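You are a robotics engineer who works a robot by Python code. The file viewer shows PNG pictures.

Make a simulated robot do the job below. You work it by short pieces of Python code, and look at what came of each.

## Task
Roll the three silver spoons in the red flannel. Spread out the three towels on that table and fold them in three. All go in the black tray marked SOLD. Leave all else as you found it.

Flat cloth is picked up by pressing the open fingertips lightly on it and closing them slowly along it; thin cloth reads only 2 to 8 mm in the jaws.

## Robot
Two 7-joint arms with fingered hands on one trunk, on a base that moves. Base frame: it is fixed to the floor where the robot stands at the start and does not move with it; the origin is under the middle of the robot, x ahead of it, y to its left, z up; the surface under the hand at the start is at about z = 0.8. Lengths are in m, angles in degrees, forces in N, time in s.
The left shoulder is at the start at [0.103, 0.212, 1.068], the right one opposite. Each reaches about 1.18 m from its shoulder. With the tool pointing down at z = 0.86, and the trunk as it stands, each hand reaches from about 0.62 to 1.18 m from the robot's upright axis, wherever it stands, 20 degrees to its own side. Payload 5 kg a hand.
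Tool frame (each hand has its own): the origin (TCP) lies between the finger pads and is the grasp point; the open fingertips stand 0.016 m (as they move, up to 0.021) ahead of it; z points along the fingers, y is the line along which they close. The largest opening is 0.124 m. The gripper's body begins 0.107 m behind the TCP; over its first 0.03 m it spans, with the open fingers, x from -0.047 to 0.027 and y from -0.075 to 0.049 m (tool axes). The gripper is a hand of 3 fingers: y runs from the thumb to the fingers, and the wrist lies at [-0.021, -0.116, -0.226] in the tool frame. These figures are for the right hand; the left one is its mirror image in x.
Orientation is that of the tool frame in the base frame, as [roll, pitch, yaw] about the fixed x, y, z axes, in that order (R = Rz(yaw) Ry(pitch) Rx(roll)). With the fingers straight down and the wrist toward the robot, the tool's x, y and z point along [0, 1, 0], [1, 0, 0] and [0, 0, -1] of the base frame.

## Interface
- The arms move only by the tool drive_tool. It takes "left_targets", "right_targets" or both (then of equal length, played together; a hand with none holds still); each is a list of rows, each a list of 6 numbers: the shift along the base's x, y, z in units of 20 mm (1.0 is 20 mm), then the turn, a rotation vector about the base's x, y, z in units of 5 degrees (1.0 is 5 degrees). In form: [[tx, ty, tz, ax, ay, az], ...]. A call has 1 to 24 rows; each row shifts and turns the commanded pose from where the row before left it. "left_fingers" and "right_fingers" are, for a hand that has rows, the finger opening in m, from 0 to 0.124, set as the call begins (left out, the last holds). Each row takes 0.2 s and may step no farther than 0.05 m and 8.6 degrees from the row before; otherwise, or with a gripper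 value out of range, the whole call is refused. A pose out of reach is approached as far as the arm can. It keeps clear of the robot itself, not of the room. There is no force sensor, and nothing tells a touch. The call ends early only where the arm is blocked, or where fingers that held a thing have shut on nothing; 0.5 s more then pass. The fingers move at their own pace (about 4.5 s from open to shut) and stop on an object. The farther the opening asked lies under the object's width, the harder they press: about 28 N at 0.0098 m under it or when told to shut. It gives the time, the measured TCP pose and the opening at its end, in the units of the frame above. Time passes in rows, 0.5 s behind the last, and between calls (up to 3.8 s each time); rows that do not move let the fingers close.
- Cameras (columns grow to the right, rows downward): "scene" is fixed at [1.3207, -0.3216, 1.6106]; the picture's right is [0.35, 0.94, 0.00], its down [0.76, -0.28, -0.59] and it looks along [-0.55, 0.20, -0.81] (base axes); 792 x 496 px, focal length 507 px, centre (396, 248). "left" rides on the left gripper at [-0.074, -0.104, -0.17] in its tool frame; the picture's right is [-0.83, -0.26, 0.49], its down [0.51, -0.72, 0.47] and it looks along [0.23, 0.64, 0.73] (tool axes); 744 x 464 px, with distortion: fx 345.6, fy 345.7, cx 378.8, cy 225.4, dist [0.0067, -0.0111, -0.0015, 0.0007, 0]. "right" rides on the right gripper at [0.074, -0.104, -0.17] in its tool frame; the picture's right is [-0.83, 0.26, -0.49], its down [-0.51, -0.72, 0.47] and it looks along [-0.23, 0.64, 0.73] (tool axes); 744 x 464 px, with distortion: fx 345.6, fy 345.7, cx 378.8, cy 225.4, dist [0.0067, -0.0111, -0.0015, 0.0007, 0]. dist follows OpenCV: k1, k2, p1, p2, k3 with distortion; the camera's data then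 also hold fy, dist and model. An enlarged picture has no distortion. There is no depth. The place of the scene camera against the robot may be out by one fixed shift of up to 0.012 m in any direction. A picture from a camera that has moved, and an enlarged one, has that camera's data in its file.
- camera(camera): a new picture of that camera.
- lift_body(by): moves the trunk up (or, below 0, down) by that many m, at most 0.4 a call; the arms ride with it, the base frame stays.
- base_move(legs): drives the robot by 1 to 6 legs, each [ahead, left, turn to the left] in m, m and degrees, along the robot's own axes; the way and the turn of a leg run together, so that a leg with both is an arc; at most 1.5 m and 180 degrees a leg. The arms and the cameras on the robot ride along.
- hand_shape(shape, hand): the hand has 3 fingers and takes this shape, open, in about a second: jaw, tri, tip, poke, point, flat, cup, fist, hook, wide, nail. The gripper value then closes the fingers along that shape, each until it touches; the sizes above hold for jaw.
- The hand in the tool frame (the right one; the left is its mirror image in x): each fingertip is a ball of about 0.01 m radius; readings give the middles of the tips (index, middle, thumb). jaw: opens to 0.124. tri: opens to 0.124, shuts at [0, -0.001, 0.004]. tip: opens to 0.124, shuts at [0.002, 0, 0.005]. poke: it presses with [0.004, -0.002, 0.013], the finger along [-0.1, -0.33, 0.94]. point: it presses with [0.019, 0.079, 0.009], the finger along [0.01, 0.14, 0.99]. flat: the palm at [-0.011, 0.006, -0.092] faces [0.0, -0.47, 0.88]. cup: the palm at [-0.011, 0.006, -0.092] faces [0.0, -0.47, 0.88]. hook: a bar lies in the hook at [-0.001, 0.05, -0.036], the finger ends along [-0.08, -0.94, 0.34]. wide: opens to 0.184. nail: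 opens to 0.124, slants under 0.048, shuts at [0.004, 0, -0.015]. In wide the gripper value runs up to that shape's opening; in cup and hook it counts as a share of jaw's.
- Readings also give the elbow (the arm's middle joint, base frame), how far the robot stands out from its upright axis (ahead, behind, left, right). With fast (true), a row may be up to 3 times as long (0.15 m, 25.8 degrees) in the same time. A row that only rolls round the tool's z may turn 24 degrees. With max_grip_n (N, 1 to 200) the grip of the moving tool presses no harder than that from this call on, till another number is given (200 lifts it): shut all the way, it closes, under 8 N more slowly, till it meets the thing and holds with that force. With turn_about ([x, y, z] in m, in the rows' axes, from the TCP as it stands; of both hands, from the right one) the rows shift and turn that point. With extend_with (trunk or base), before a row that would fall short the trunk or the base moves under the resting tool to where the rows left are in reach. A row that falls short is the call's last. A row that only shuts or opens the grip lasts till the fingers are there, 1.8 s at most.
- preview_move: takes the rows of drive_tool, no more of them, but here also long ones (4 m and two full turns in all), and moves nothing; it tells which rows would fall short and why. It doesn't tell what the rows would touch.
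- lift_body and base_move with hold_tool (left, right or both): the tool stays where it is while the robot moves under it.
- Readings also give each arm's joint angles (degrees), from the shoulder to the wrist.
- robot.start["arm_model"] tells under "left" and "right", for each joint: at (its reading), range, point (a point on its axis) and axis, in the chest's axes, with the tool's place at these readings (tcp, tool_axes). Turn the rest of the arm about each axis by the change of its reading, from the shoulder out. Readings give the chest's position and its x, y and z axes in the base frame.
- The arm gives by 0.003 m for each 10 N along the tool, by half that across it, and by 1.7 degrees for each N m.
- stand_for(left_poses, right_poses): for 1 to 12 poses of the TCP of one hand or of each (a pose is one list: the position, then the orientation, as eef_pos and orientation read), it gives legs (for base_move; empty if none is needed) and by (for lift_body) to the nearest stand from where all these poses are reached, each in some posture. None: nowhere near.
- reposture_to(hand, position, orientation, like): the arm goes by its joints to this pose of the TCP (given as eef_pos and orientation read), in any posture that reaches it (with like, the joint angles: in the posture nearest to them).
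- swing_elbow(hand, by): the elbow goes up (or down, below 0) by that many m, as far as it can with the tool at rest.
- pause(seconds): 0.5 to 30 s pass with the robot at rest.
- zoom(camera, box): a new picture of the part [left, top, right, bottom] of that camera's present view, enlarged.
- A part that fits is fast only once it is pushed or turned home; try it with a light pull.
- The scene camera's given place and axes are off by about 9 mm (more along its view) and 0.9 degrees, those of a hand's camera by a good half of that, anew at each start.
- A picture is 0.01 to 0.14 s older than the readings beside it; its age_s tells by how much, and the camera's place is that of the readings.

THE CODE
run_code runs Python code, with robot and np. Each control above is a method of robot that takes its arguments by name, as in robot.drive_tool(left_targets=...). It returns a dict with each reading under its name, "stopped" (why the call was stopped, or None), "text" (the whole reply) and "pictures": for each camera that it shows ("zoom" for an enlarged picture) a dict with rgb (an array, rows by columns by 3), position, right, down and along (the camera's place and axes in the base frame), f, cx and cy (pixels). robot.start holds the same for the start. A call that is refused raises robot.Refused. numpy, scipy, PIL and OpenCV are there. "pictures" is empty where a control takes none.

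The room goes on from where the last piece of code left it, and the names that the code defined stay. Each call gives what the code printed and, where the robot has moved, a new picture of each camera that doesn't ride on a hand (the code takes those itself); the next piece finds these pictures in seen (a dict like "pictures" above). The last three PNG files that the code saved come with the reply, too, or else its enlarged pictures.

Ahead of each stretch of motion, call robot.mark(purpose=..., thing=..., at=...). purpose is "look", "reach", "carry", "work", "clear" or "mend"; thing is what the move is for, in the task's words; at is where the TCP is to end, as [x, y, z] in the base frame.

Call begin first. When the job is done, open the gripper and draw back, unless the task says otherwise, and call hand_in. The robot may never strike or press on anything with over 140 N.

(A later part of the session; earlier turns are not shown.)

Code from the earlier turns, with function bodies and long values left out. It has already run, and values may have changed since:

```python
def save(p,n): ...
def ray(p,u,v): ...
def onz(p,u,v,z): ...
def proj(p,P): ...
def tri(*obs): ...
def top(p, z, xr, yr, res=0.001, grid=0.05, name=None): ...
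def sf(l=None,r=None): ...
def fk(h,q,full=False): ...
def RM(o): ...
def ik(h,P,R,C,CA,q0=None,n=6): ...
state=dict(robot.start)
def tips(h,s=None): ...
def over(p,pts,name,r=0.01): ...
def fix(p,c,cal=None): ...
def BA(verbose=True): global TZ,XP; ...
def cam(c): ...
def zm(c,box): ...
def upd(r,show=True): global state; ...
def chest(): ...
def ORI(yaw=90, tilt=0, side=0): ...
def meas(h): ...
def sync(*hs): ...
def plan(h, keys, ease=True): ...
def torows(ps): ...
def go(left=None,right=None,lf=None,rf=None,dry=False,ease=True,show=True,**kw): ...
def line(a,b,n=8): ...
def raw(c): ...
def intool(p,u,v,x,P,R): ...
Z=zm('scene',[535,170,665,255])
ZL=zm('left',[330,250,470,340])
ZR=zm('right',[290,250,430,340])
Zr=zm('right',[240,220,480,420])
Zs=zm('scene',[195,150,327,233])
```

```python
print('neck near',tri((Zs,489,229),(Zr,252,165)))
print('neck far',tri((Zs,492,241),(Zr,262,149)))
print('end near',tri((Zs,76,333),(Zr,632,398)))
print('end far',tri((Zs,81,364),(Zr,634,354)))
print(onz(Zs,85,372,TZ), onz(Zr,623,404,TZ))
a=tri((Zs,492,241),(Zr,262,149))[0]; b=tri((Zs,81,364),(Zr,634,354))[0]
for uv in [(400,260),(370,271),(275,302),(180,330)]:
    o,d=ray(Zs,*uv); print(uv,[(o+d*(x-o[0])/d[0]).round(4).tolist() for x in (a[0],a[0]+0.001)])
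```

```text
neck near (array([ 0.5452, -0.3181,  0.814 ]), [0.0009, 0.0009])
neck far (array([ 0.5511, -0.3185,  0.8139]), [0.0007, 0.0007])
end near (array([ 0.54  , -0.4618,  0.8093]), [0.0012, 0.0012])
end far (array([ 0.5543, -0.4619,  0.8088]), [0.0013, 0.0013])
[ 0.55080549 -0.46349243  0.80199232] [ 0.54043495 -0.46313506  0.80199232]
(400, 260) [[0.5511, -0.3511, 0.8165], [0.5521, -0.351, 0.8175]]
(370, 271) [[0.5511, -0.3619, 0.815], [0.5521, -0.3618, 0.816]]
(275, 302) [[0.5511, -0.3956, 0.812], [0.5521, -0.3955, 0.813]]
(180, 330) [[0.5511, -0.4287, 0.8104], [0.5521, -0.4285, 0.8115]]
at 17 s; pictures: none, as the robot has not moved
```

```python
sync()
robot.mark(purpose='mend',thing='silver spoons',at=[0.826,0.2297,0.81])
r=go(left=[(3,[0.824,0.2297,0.85],None)],show=False)
r=upd(robot.hand_shape(shape='nail',hand='left'));print(state['left_fingertips'])
r=go(left=[(10,[0.824,0.2297,0.835],None),(17,None,None)],lf=0.02)
print(state['left_fingertips'])
Z=zm('scene',[530,140,670,240]);over(Z,tips('left'),'z1.png')
ZL=zm('left',[280,200,560,420]);over(ZL,tips('left'),'left.png');
```

```text
t 18.9 stopped None
  left [0.824, 0.2296, 0.8499] [-180.0, 0.0, -177.8] w 0.1102 q [84, 33, -83, 86, 48, -112, 143] el [0.52, 0.44, 1.15]
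  right [0.5446, -0.3561, 0.8508] [177.1, 0.0, 90.6] w 0.0 q [-42, 100, 13, 136, 5, -48, 97] el [0.24, -0.68, 1.34]
[[-0.0008, 0.0698, 0.003], [0.013, -0.0051, -0.0525], [0.0, -0.0724, 0.0019]]
t 22.5 stopped None
  left [0.8245, 0.23, 0.8346] [-180.0, 0.0, -177.8] w 0.0205 q [83, 33, -84, 85, 48, -111, 143] el [0.52, 0.44, 1.14]
  right [0.5446, -0.356, 0.8507] [177.1, 0.0, 90.6] w 0.0 q [-42, 100, 13, 136, 5, -48, 97] el [0.24, -0.68, 1.34]
   err left [ 0.5  0.3 -0.4] [-0. -0.  0.] tips [[0.8287, 0.2497, 0.8491], [0.8121, 0.2254, 0.8913], [0.8288, 0.2092, 0.8513]]
[[-0.005, 0.0195, -0.0145], [0.0126, -0.0041, -0.0567], [-0.0035, -0.0209, -0.0167]]
at 23 s; pictures: scene, z1.png, left.png
```

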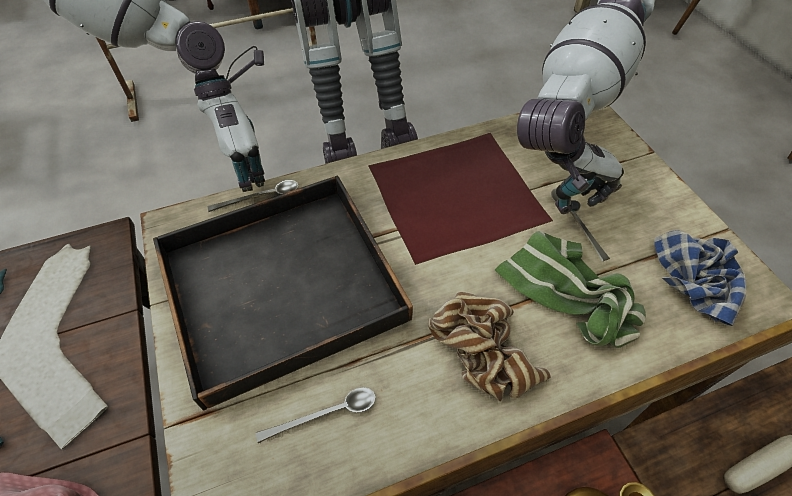

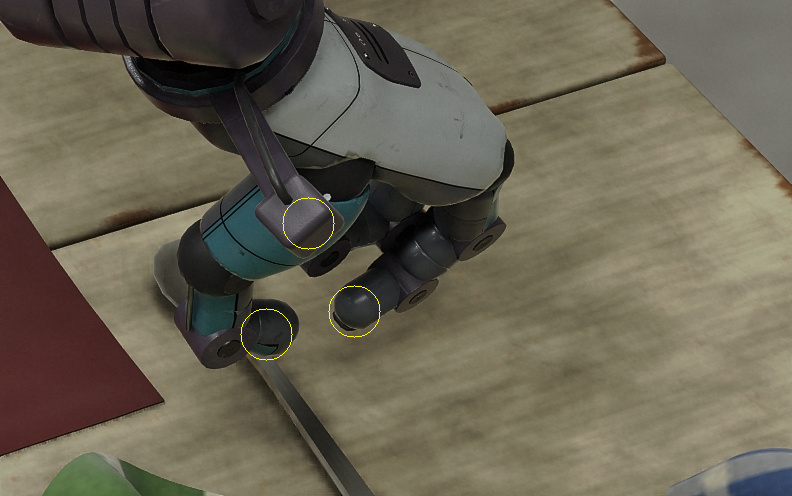

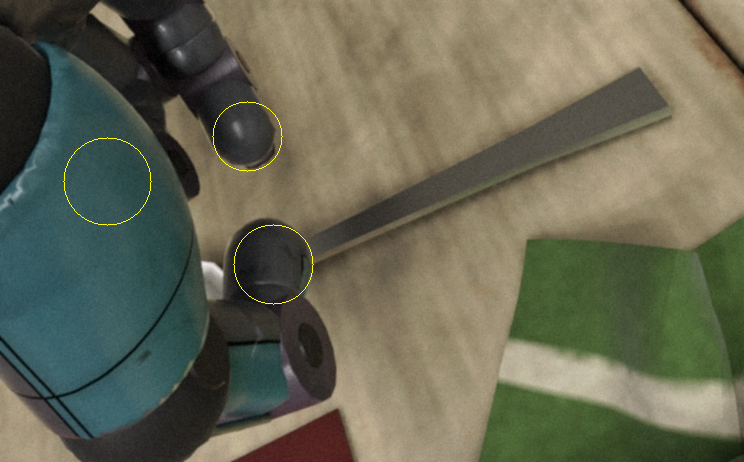

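```python
P,R=meas('left')
for n,uv in {'DIP':(419,297),'PIP':(483,243),'PIPedge':(507,228),'thumbDIP':(228,350),'thumbedge':(200,355)}.items(): print(n,intool(Z,*uv,-0.017 if n[0]!='t' else -0.016,P,R))
r=go(left=[(3,[0.8205,0.2302,0.81],None),(7,[0.8205,0.2302,0.795],None)])
print(state['left_fingertips'])
Z=zm('scene',[530,160,670,260]);save(Z,'z1.png')
ZL=zm('left',[280,200,560,420]);save(ZL,'left.png');
```

```text
DIP [-0.017   0.036  -0.0282]
PIP [-0.017   0.0564 -0.0504]
PIPedge [-0.017   0.0654 -0.055 ]
thumbDIP [-0.016  -0.0516 -0.0349]
thumbedge [-0.016  -0.0648 -0.038 ]
t 24.3 stopped None
  left [0.8207, 0.23, 0.7949] [-180.0, 0.0, -177.8] w 0.0205 q [80, 32, -85, 83, 46, -108, 144] el [0.52, 0.43, 1.13]
  right [0.5446, -0.356, 0.8508] [177.1, 0.0, 90.6] w 0.0 q [-42, 101, 13, 136, 5, -48, 97] el [0.24, -0.68, 1.34]
   err left [ 0.2 -0.2 -0.1] [-0. -0.  0.] tips [[0.8249, 0.2497, 0.8094], [0.8083, 0.2254, 0.8516], [0.825, 0.2092, 0.8116]]
[[-0.005, 0.0195, -0.0145], [0.0126, -0.0041, -0.0567], [-0.0035, -0.0209, -0.0167]]
at 24 s; pictures: scene, z1.png, left.png
```

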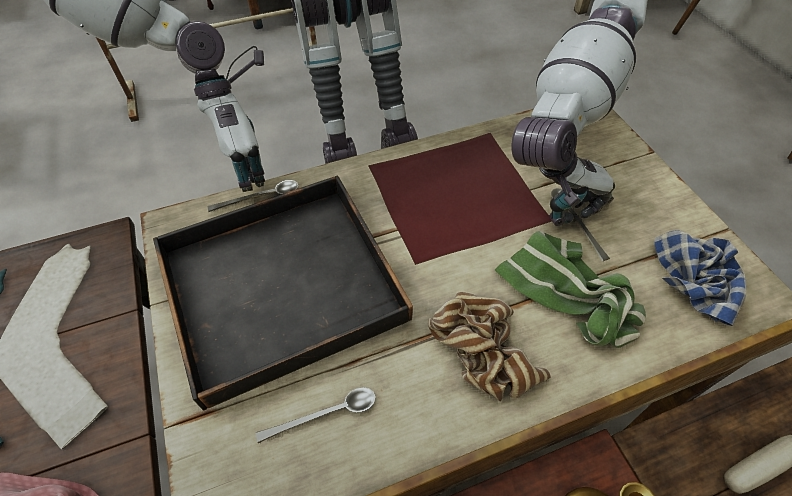

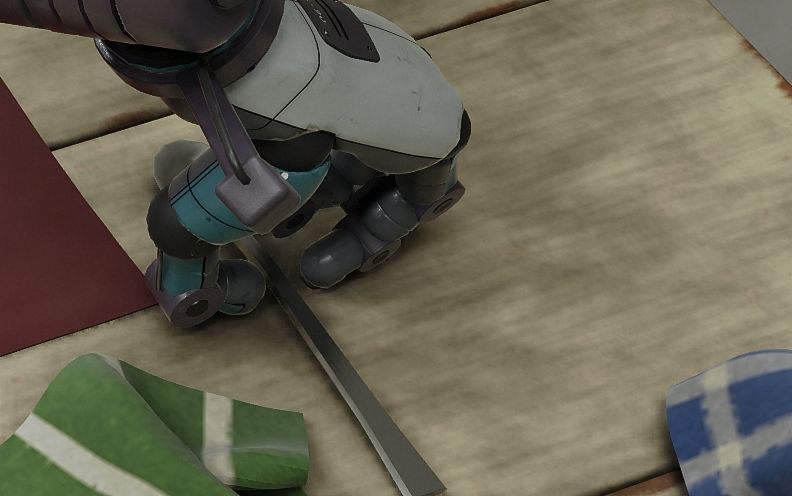

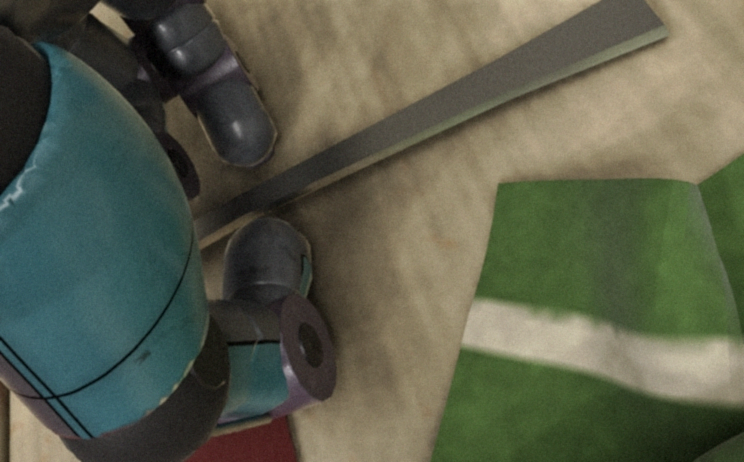

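```python
r=go(left=[(2,[0.8205,0.2302,0.791],None)])
print(state['left_fingertips'])
```

```text
t 25.0 stopped None
  left [0.8207, 0.2304, 0.7934] [179.9, 0.2, -177.8] w 0.0209 q [80, 32, -85, 83, 46, -108, 144] el [0.52, 0.43, 1.13]
  right [0.5441, -0.3561, 0.8508] [177.1, 0.0, 90.6] w 0.0 q [-42, 101, 13, 136, 5, -48, 97] el [0.24, -0.68, 1.34]
   err left [0.2 0.2 2.4] [ 0.1 -0.2  0. ] tips [[0.8246, 0.2493, 0.8082], [0.8081, 0.2257, 0.85], [0.8249, 0.2096, 0.8101]]
[[-0.0047, 0.0188, -0.0148], [0.0126, -0.0041, -0.0567], [-0.0035, -0.0209, -0.0167]]
at 25 s; pictures: scene
```

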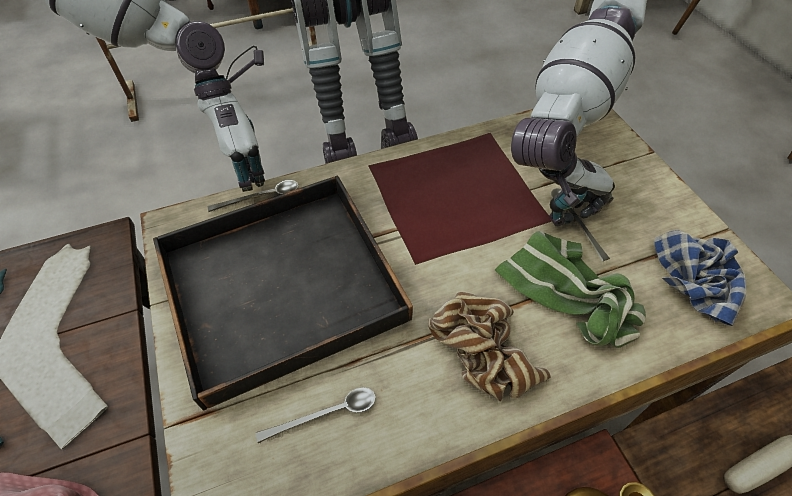

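```python
r=go(left=[(2,[0.8205,0.2302,0.7915],None),(12,None,None)],right=[(4,[0.546,-0.35,0.848],ORI(90,-1)),(8,[0.546,-0.349,0.826],None),(12,[0.546,-0.349,0.8175],None)],lf=0.0,rf=0.02,max_grip_n=5)
print(state['left_fingertips'],state['right_fingertips'])
save(zm('left',[280,200,560,420]),'left.png');save(zm('right',[200,200,480,420]),'right.png');save(zm('scene',[530,160,670,260]),'z1.png')
```

```text
t 27.7 stopped None
  left [0.8208, 0.2308, 0.793] [179.9, 0.2, -177.8] w 0.0066 q [80, 32, -85, 83, 46, -108, 144] el [0.52, 0.43, 1.13]
  right [0.5462, -0.3485, 0.8193] [179.1, 0.0, 90.1] w 0.0198 q [-52, 107, 19, 133, 2, -48, 104] el [0.29, -0.67, 1.34]
   err left [0.3 0.6 1.5] [ 0.1 -0.2  0. ] tips [[0.8265, 0.2426, 0.8095], [0.8079, 0.2263, 0.8612], [0.8234, 0.217, 0.8099]]
   err right [0.2 0.5 1.8] [-0.   0.1  0.1] tips [[0.5661, -0.3402, 0.8151], [0.5652, -0.3649, 0.8148], [0.5264, -0.349, 0.8153]]
[[-0.0062, 0.0116, -0.0165], [0.0128, -0.0039, -0.0683], [-0.0021, -0.0139, -0.0169]] [[0.0083, 0.0198, 0.0045], [-0.0164, 0.0189, 0.0048], [-0.0005, -0.0199, 0.0037]]
at 28 s; pictures: scene, left.png, right.png, z1.png
```

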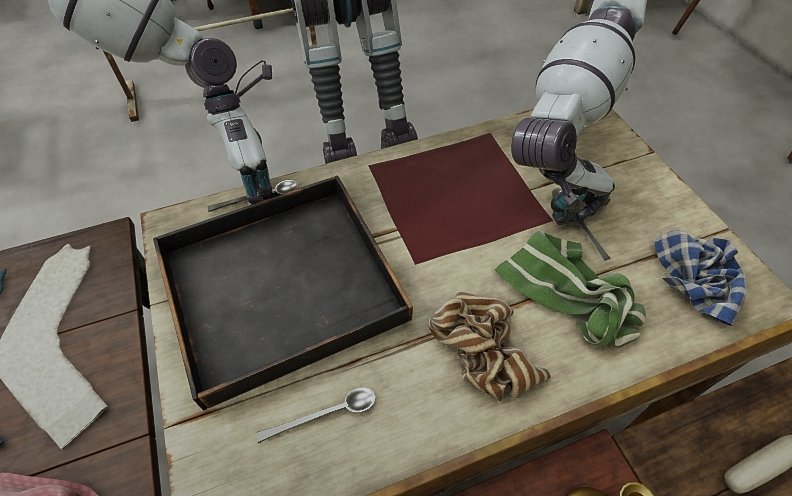

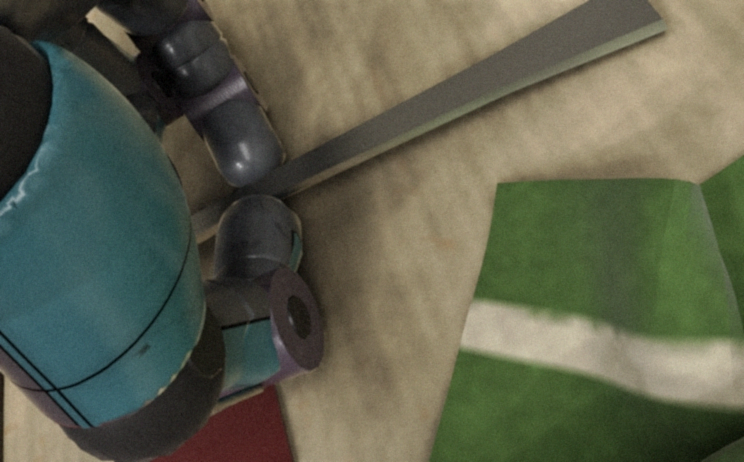

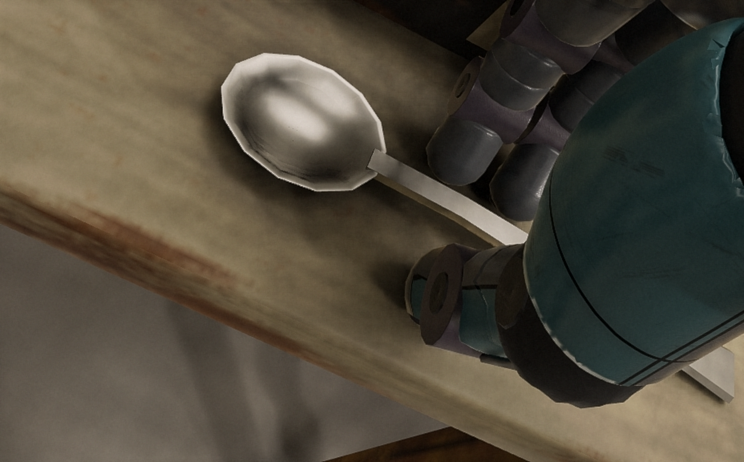

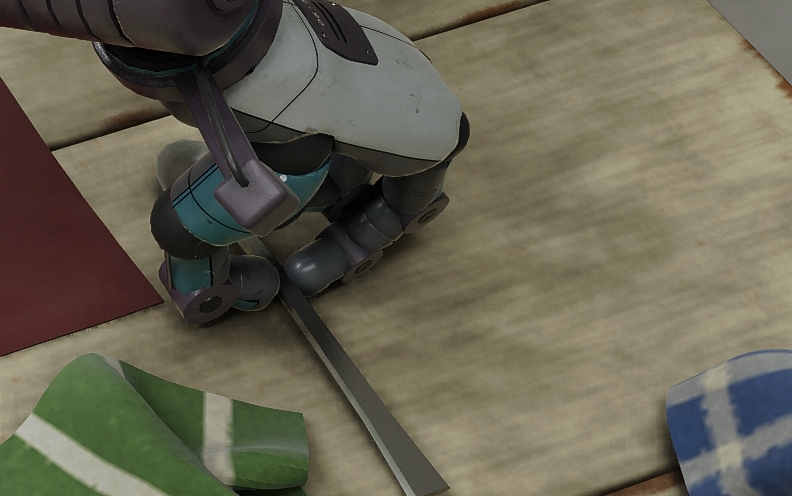

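```python
robot.mark(purpose='reach',thing='silver spoons',at=[0.546,-0.349,0.817])
r=go(left=[(6,[0.8205,0.2302,0.835],None),(10,None,None)],right=[(2,[0.547,-0.349,0.817],None),(10,None,None)],rf=0.0,max_grip_n=5,ease=False)
print(state['left_fingertips'],state['right_fingertips'])
save(zm('left',[280,200,560,420]),'left.png');save(zm('right',[200,200,480,420]),'right.png');save(zm('scene',[530,150,670,250]),'z1.png')
```

```text
t 29.8 stopped None
  left [0.8202, 0.2306, 0.8348] [180.0, 0.0, -177.8] w 0.0031 q [83, 33, -84, 86, 48, -111, 143] el [0.52, 0.44, 1.14]
  right [0.5464, -0.3481, 0.8199] [179.2, 0.0, 90.1] w 0.0 q [-51, 107, 19, 133, 2, -48, 104] el [0.29, -0.67, 1.34]
   err left [-0.3  0.4 -0.2] [0. 0. 0.] tips [[0.8259, 0.2402, 0.8499], [0.8076, 0.2262, 0.9031], [0.8228, 0.2168, 0.8517]]
   err right [-0.6  0.9  2.9] [-0.   0.2  0.1] tips [[0.5541, -0.341, 0.8144], [0.5541, -0.3647, 0.8164], [0.5334, -0.3481, 0.8156]]
[[-0.0061, 0.0094, -0.0151], [0.0128, -0.0039, -0.0683], [-0.0021, -0.0139, -0.0169]] [[0.0071, 0.0076, 0.0056], [-0.0166, 0.0076, 0.0036], [0.0, -0.0131, 0.0041]]
at 30 s; pictures: scene, left.png, right.png, z1.png
```

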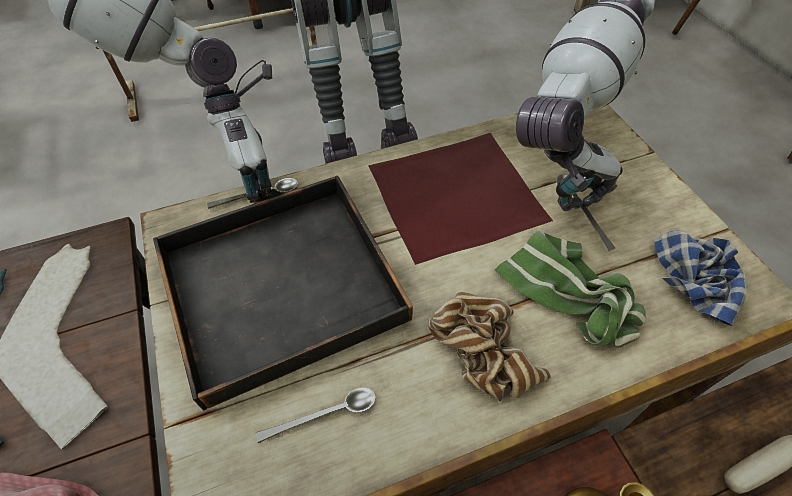

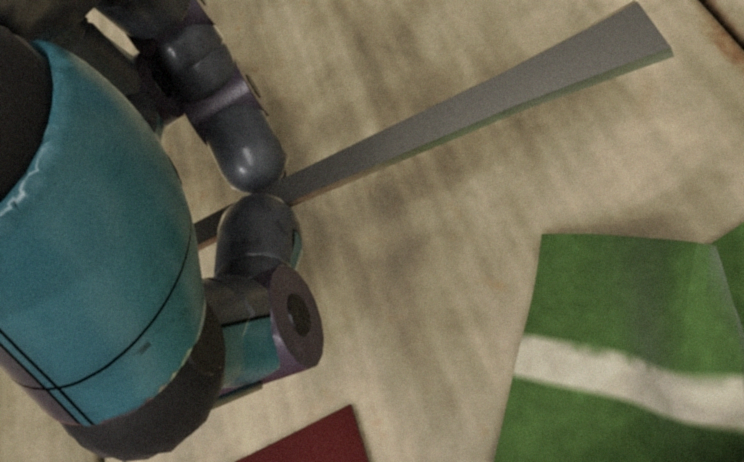

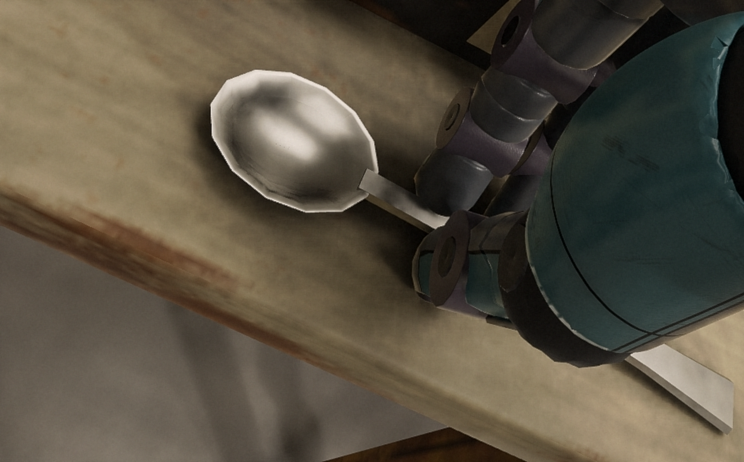

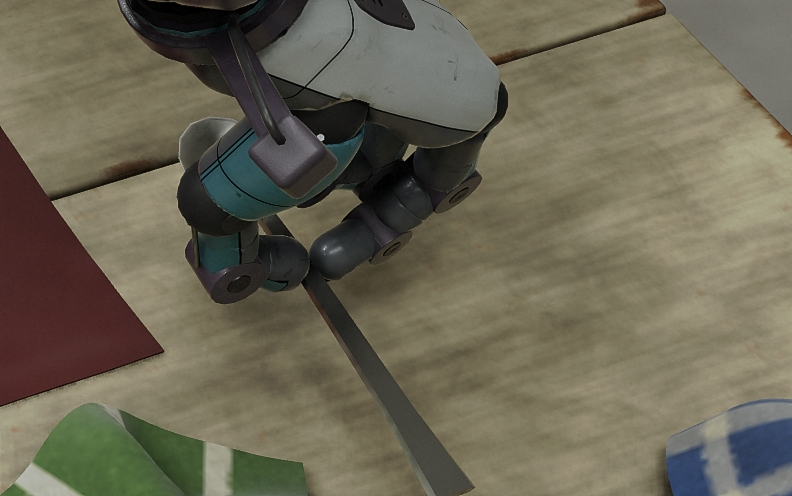

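```python
robot.mark(purpose='carry',thing='silver spoons',at=[0.627,0.049,0.80])
r=go(left=[(8,[0.73,0.14,0.845],ORI(136)),(16,[0.629,0.05,0.825],ORI(90)),(19,[0.627,0.049,0.808],None)],right=[(7,[0.545,-0.349,0.85],None),(19,None,None)])
print(state['left_fingertips'],state['right_fingertips'])
save(zm('left',[200,160,620,440]),'left.png');save(zm('right',[200,200,480,420]),'right.png');save(zm('scene',[190,100,510,300]),'z1.png')
```

```text
t 34.0 stopped None
  left [0.6275, 0.0488, 0.8076] [-180.0, 0.3, 90.0] w 0.0029 q [87, 40, -108, 124, 19, -79, 101] el [0.49, 0.49, 1.17]
  right [0.5456, -0.349, 0.85] [179.0, 0.0, 90.1] w 0.0 q [-43, 103, 15, 136, 8, -48, 98] el [0.26, -0.68, 1.35]
   err left [ 0.5 -0.2 -0.4] [-0.3  0.  -0. ] tips [[0.6369, 0.0428, 0.8227], [0.6236, 0.062, 0.8758], [0.6136, 0.0468, 0.8245]]
   err right [0.6 0.  0. ] [0.  0.  0.1] tips [[0.5523, -0.3414, 0.8446], [0.5508, -0.3649, 0.8457], [0.5374, -0.3483, 0.8463]]
[[-0.0061, 0.0094, -0.0151], [0.0128, -0.0039, -0.0683], [-0.0021, -0.0139, -0.0169]] [[0.0076, 0.0066, 0.0055], [-0.0159, 0.0051, 0.0044], [0.0007, -0.0083, 0.0036]]
at 34 s; pictures: scene, left.png, right.png, z1.png
```

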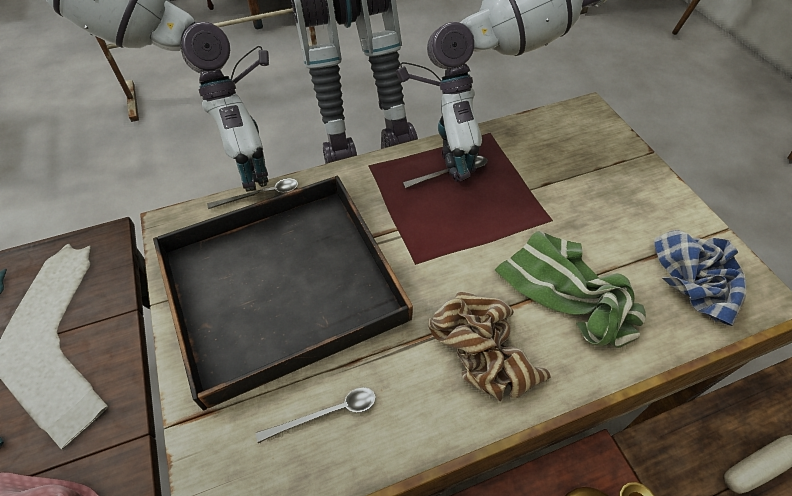

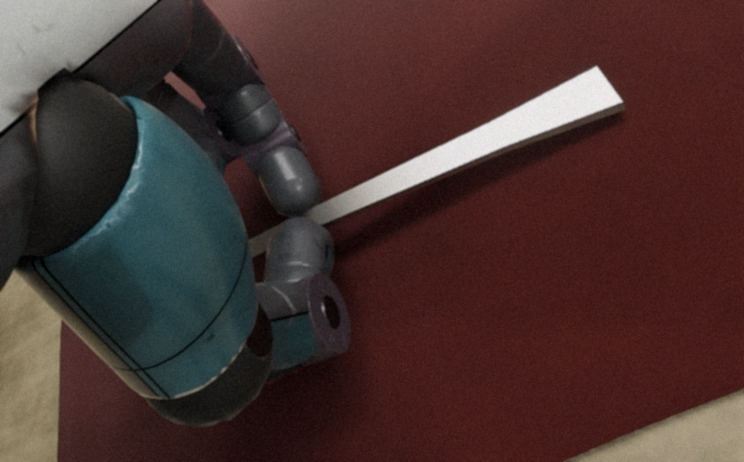

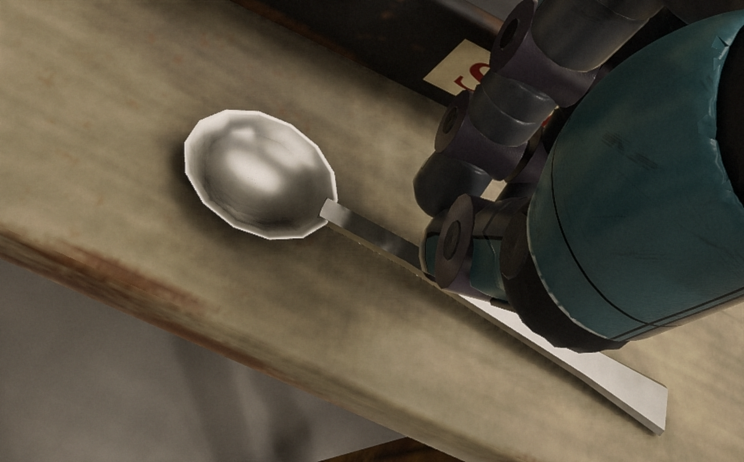

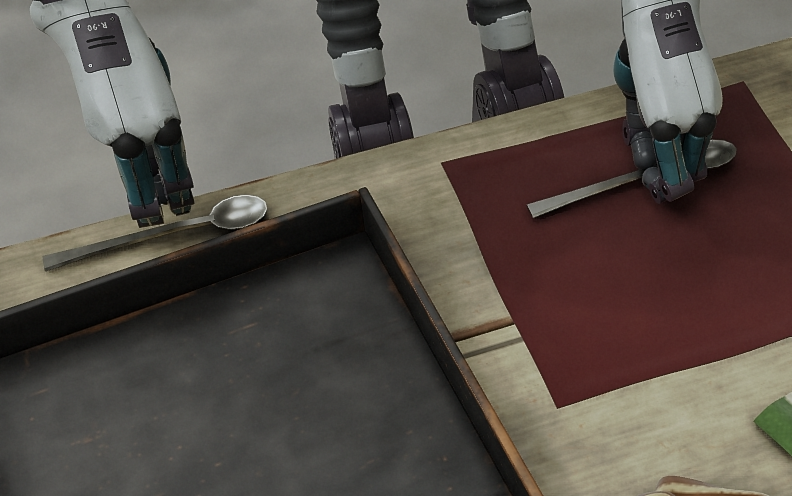

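```python
r=go(left=[(4,[0.627,0.049,0.7985],None)],right=[(4,[0.535,-0.35,0.885],None)])
robot.mark(purpose='clear',thing='silver spoons',at=[0.63,0.25,0.9])
r=go(left=[(5,None,None),(10,[0.627,0.052,0.85],None),(17,[0.62,0.24,0.885],None)],lf=0.026)
robot.mark(purpose='mend',thing='silver spoons',at=[0.538,-0.355,0.80])
r=upd(robot.hand_shape(shape='nail',hand='right'),False)
Zr=zm('right',[100,100,520,420]);save(Zr,'right.png');Zs=zm('scene',[195,130,395,255]);save(Zs,'z1.png');save(zm('scene',[350,110,590,280]),'z2.png')
```

```text
t 35.3 stopped None
  left [0.6271, 0.049, 0.7991] [-180.0, 0.3, 90.0] w 0.002 q [86, 40, -108, 124, 18, -78, 101] el [0.49, 0.49, 1.16]
  right [0.5354, -0.35, 0.8845] [179.0, 0.0, 90.1] w 0.0 q [-29, 96, 7, 140, 15, -50, 87] el [0.2, -0.69, 1.34]
   err left [0.1 0.  0.6] [-0.3  0.  -0. ] tips [[0.6365, 0.043, 0.8142], [0.6232, 0.0622, 0.8673], [0.6145, 0.0466, 0.8157]]
   err right [ 0.4  0.  -0.5] [0.  0.  0.1] tips [[0.5421, -0.3424, 0.8791], [0.5406, -0.3659, 0.8802], [0.5272, -0.3493, 0.8808]]
t 40.3 stopped None
  left [0.6201, 0.2393, 0.885] [180.0, 0.4, 90.0] w 0.026 q [94, 68, -108, 134, 24, -64, 86] el [0.34, 0.64, 1.26]
  right [0.5357, -0.3502, 0.8842] [179.0, 0.1, 90.1] w 0.0 q [-29, 96, 6, 140, 15, -50, 87] el [0.2, -0.69, 1.34]
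   err left [ 0.1 -0.7  0. ] [-0.4  0.  -0. ] tips [[0.6427, 0.2359, 0.8983], [0.6161, 0.2529, 0.9422], [0.5969, 0.2373, 0.9012]]
at 42 s; pictures: scene, right.png, z1.png, z2.png
```

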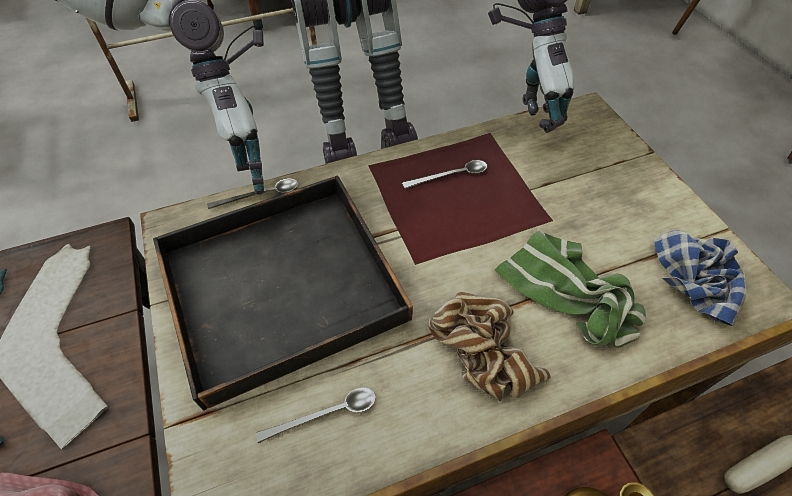

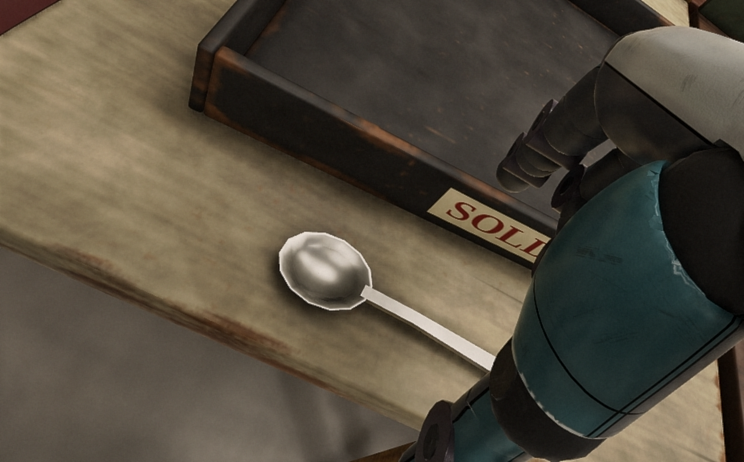

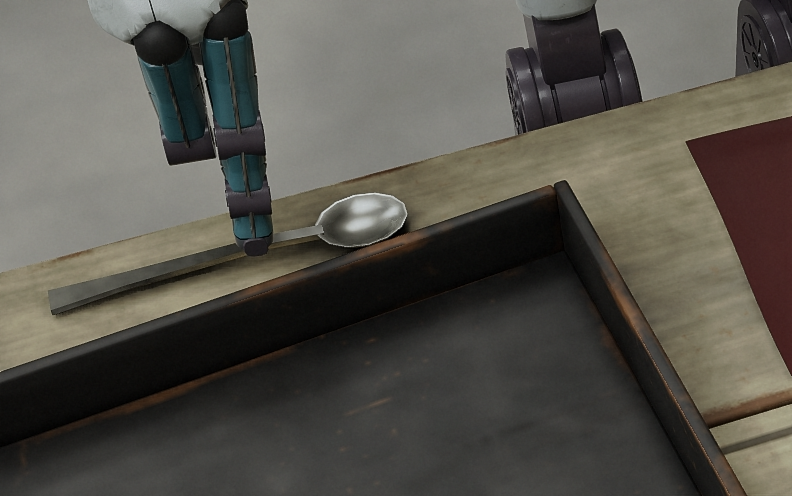

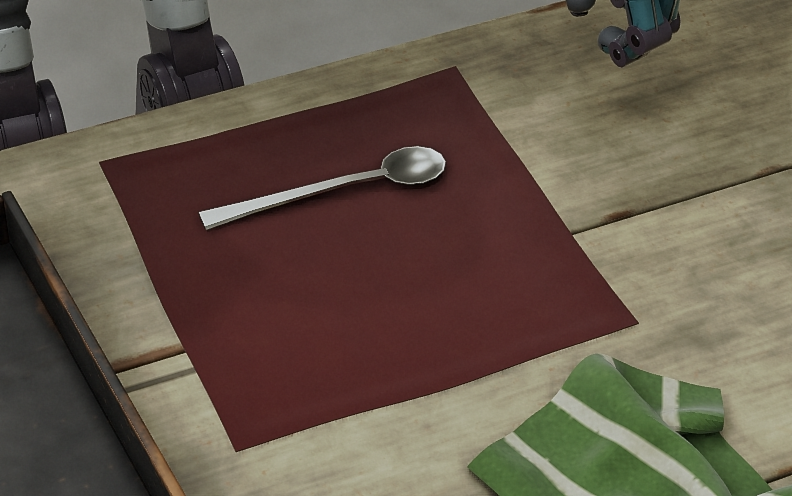

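```python
print('neck',tri((Zs,322,230),(Zr,364,292)))
print('end',onz(Zs,51,300,0.808))
print('corner top',tri((Zs,560,181),(Zr,204,50)))
for uv in [(204,112),(300,160),(400,207),(520,262)]: print('foot',onz(Zr,*uv,0.805).round(4))
for uv in [(216,58),(320,112),(420,166),(540,228)]: print('top',onz(Zr,*uv,0.855).round(4))
for uv in [(552,185),(300,268),(50,352)]: print('topS',onz(Zs,*uv,0.855).round(4))
Z2=zm('scene',[350,110,590,280]); print('A neck',onz(Z2,386,172,0.8135),'A end',onz(Z2,202,218,0.808))
go(right=[(6,[0.537,-0.358,0.80],ORI(90,-4))],dry=True)
```

```text
neck (array([ 0.5429, -0.3187,  0.813 ]), [0.0006, 0.0006])
end [ 0.53770687 -0.46218663  0.808     ]
corner top (array([ 0.5911, -0.1973,  0.8535]), [0.0002, 0.0002])
foot [ 0.5939 -0.201   0.805 ]
foot [ 0.598  -0.2549  0.805 ]
foot [ 0.6046 -0.3175  0.805 ]
foot [ 0.6149 -0.4048  0.805 ]
top [ 0.5896 -0.2036  0.855 ]
top [ 0.5943 -0.2537  0.855 ]
top [ 0.5982 -0.309   0.855 ]
top [ 0.6054 -0.3854  0.855 ]
topS [ 0.5939 -0.2024  0.855 ]
topS [ 0.6053 -0.3349  0.855 ]
topS [ 0.617  -0.4586  0.855 ]
A neck [0.63050766 0.07789332 0.8135    ] A end [ 0.62205141 -0.06370846  0.808     ]
right rows 6 max step 0.018 0.6
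every row is in reach
right fingertips at the last pose, as now bent (base frame): [[0.608, -0.358, 0.802], [0.529, -0.371, 0.857], [0.465, -0.358, 0.793]]
at 44 s; pictures: scene, 117_zoom.png
```

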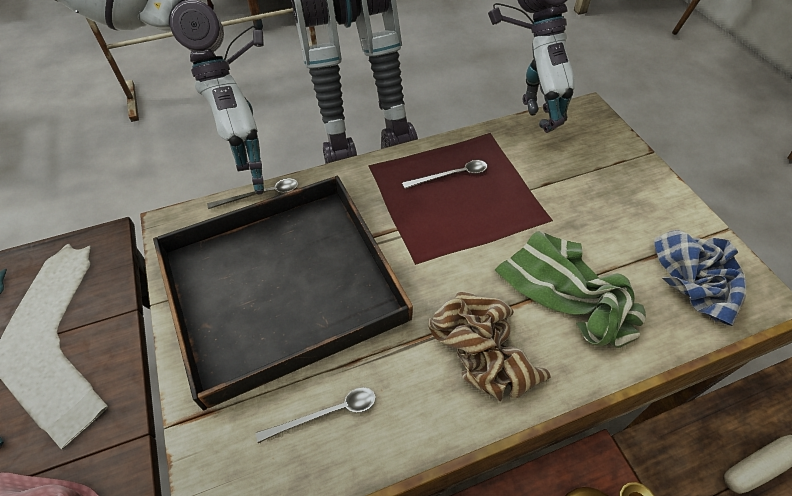

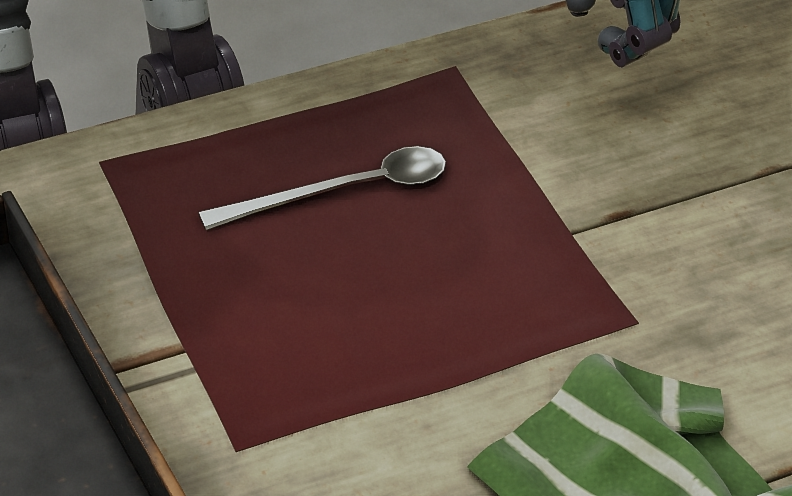

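```python
r=go(right=[(14,[0.5365,-0.357,0.865],ORI(88.5,-5)),(20,[0.5372,-0.357,0.815],None),(24,[0.5375,-0.357,0.798],None)],rf=0.023)
print(state['right_fingertips'])
save(zm('right',[200,200,480,420]),'right.png');save(zm('scene',[195,130,395,255]),'z1.png')
```

```text
t 51.1 stopped None
  left [0.6202, 0.2395, 0.885] [180.0, 0.3, 90.0] w 0.026 q [94, 68, -108, 134, 24, -64, 86] el [0.34, 0.64, 1.26]
  right [0.5383, -0.3568, 0.7985] [175.0, -0.1, 88.6] w 0.0242 q [-55, 109, 16, 132, -10, -52, 116] el [0.3, -0.66, 1.34]
   err right [0.8 0.2 0.5] [ 0.1 -0.   0.1] tips [[0.5577, -0.352, 0.8153], [0.528, -0.3697, 0.8542], [0.5147, -0.3532, 0.8127]]
[[0.0053, 0.0207, -0.015], [-0.0131, -0.0051, -0.0564], [0.003, -0.0224, -0.0162]]
at 51 s; pictures: scene, right.png, z1.png
```

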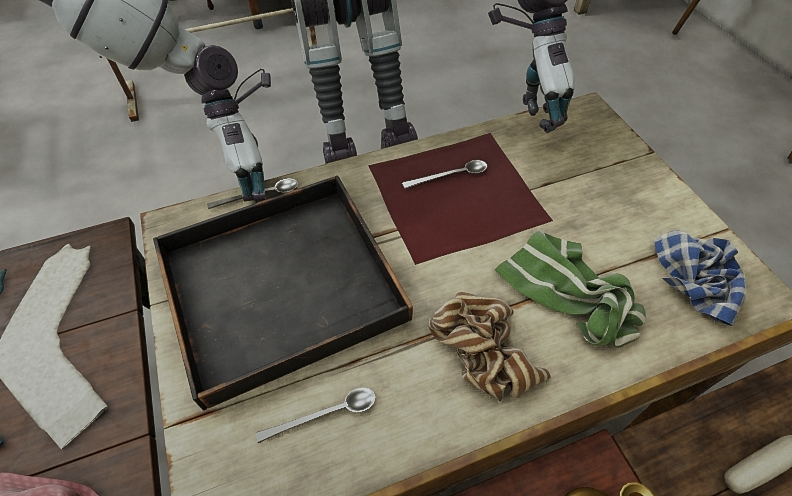

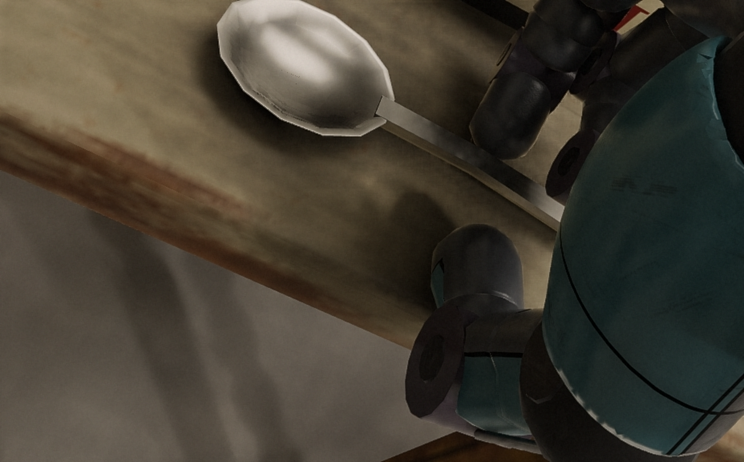

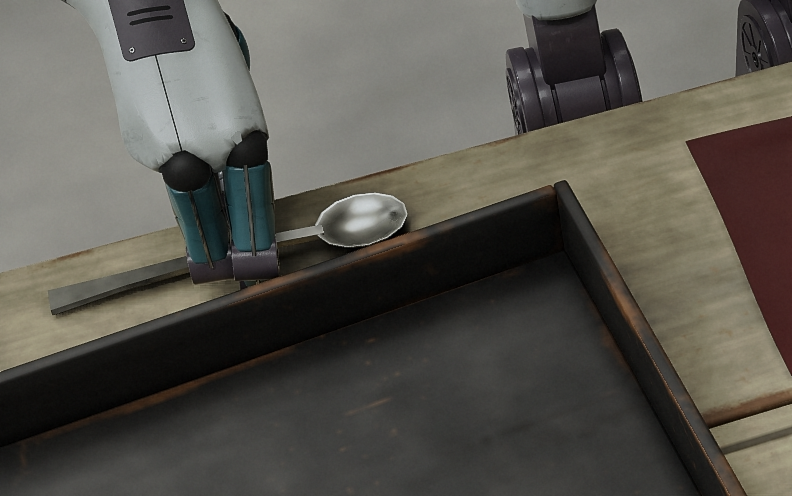

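```python
r=go(right=[(2,[0.5385,-0.357,0.7955],ORI(88.5,-3)),(12,None,None)],rf=0.0,max_grip_n=5)
print(state['right_fingertips'])
save(zm('right',[200,200,480,420]),'right.png')
if state['right_grip_width']>0.002:
    r=go(right=[(8,[0.536,-0.357,0.86],None)],ease=False)
    print(state['right_fingertips'])
    save(zm('right',[150,150,560,440]),'right2.png');save(zm('scene',[175,110,375,235]),'z1.png')
```

```text
t 53.6 stopped None
  left [0.6199, 0.2398, 0.8849] [179.9, 0.3, 90.0] w 0.026 q [94, 68, -108, 134, 24, -64, 86] el [0.34, 0.64, 1.26]
  right [0.5391, -0.3573, 0.797] [177.0, 0.3, 88.6] w 0.0044 q [-54, 110, 15, 132, -7, -51, 115] el [0.31, -0.66, 1.34]
   err right [ 0.6 -0.3  1.5] [-0.3  0.   0.1] tips [[0.5487, -0.3516, 0.8127], [0.5316, -0.3688, 0.8653], [0.523, -0.3541, 0.813]]
[[0.0059, 0.0103, -0.0152], [-0.012, -0.0036, -0.0685], [0.0027, -0.0153, -0.0168]]
t 55.7 stopped None
  left [0.62, 0.2398, 0.885] [179.9, 0.3, 90.0] w 0.026 q [94, 68, -108, 134, 24, -64, 86] el [0.34, 0.64, 1.26]
  right [0.5362, -0.357, 0.8597] [177.0, 0.3, 88.6] w 0.0035 q [-35, 105, 4, 138, 2, -50, 105] el [0.26, -0.67, 1.37]
   err right [ 0.2  0.  -0.3] [-0.3  0.   0.1] tips [[0.5447, -0.3499, 0.875], [0.529, -0.3698, 0.9285], [0.5214, -0.3536, 0.8758]]
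[[0.0072, 0.0091, -0.0149], [-0.0133, -0.0033, -0.069], [0.003, -0.014, -0.0169]]
at 56 s; pictures: scene, right.png, right2.png, z1.png
```

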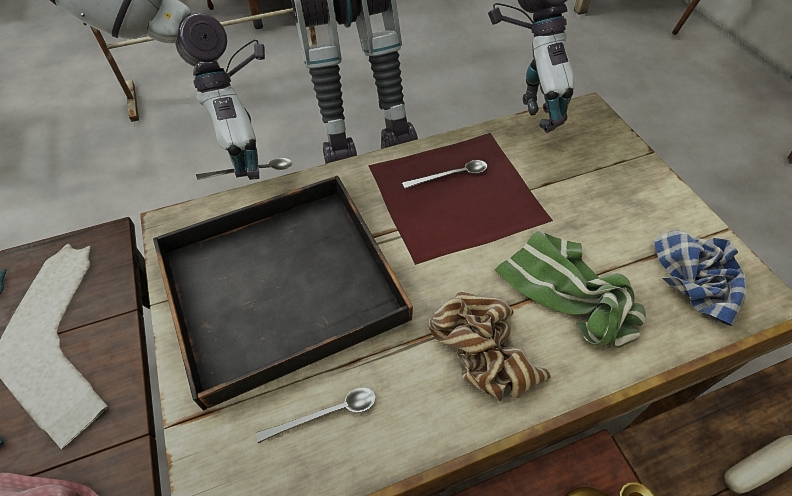

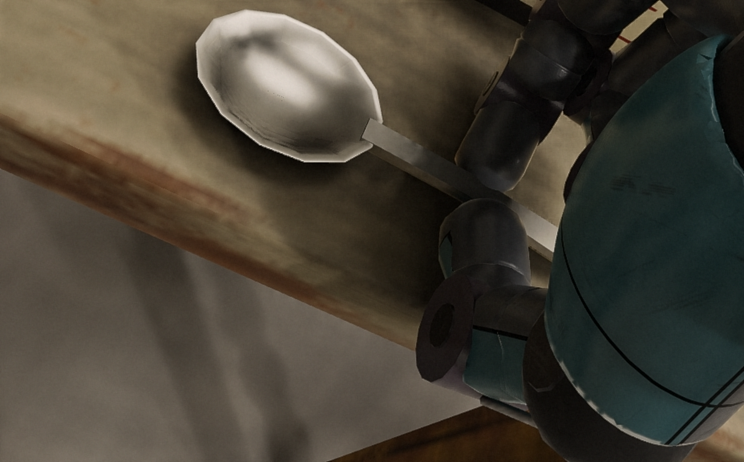

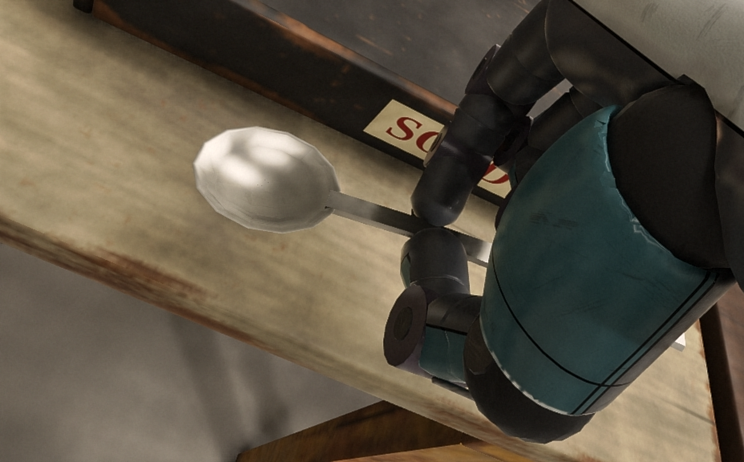

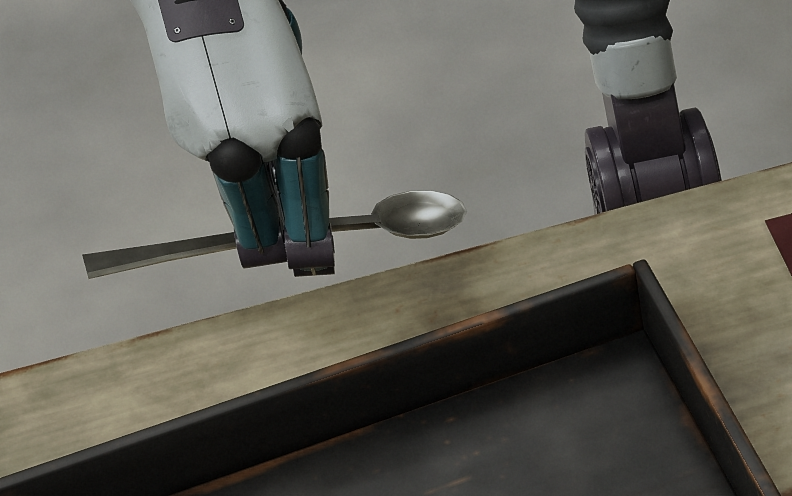

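```python
Zr=zm('right',[150,150,560,440]);Zs=zm('scene',[175,110,375,235])
P,R=meas('right')
nk=tri((Zs,378,221),(Zr,329,202));tp=tri((Zs,466,210),(Zr,196,163));print(nk,tp)
print('end',tri((Zs,86,262),(Zr,686,338)),tri((Zs,83,254),(Zr,684,350)))
print(R.T@(nk[0]-P),R.T@(tp[0]-P))
```

```text
(array([ 0.5287, -0.3173,  0.8644]), [0.0007, 0.0007]) (array([ 0.525 , -0.2731,  0.8536]), [0.0001, 0.0001])
end (array([ 0.5335, -0.4581,  0.8893]), [0.0, 0.0]) (array([ 0.5284, -0.458 ,  0.8891]), [0.0011, 0.0011])
[ 0.03947976 -0.00819931 -0.00534322] [ 0.08363211 -0.0135247   0.00496115]
at 56 s; pictures: 130_zoom.png, 131_zoom.png
```

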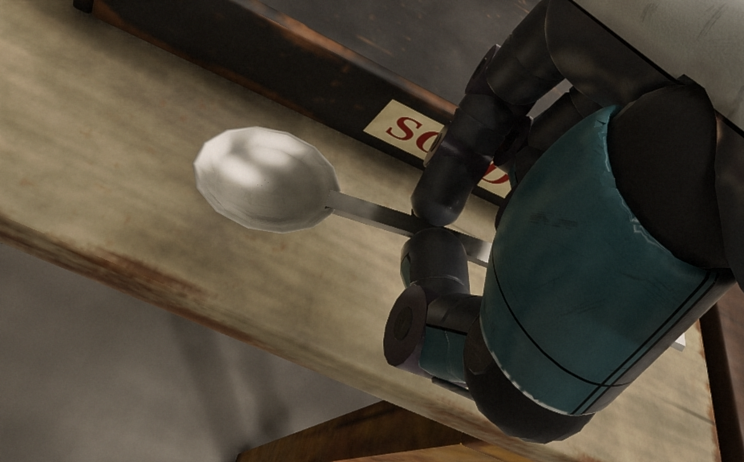

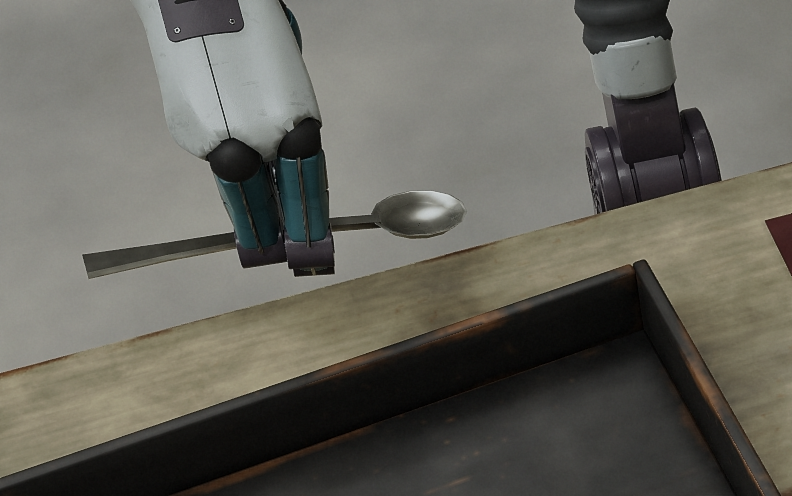

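```python
robot.mark(purpose='carry',thing='silver spoons',at=[0.630,0.036,0.812])
K=[(4,[0.545,-0.32,0.895],None),(12,[0.605,-0.09,0.885],ORI(84.5,-1)),(17,[0.63,0.03,0.85],ORI(83.2,0)),(20,[0.6302,0.0357,0.835],None)]
go(right=K,dry=True)
r=go(right=K)
print(state['right_fingertips'])
Zr=zm('right',[150,150,560,440]);Zs=zm('scene',[370,120,510,208]);save(Zr,'right.png');save(Zs,'z1.png');Zl=zm('left',[300,150,744,430]);save(Zl,'left.png')
```

```text
right rows 20 max step 0.035 0.8
right hand would fall short: row 13, 14, 15, 16, 17, 18, 19 (row 13: joint 1, 2 at its end (1 is at the shoulder); short by 0.008 m and 0.0 degrees; another posture of the arm reaches the last pose; with extend_with the robot looks for a place from which the rows are in reach)
right fingertips at the last pose, as now bent (base frame): [[0.64, 0.042, 0.85], [0.626, 0.023, 0.904], [0.617, 0.04, 0.852]]
t 58.8 stopped None
  left [0.6204, 0.2392, 0.8858] [179.9, 0.3, 90.0] w 0.026 q [96, 68, -110, 134, 24, -64, 87] el [0.34, 0.64, 1.26]
  right [0.6105, -0.0697, 0.8829] [179.0, -0.1, 84.6] w 0.0035 q [-66, 147, 50, 133, 29, -78, 124] el [0.55, -0.45, 1.34]
   err right [ -19.7 -105.4   47.9] [-0.  -1.   1.4] tips [[0.62, -0.0634, 0.898], [0.6048, -0.0826, 0.9518], [0.5966, -0.0654, 0.8996]]
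[[0.0072, 0.0091, -0.0149], [-0.0133, -0.0033, -0.069], [0.003, -0.014, -0.0169]]
at 59 s; pictures: scene, right.png, z1.png, left.png
```

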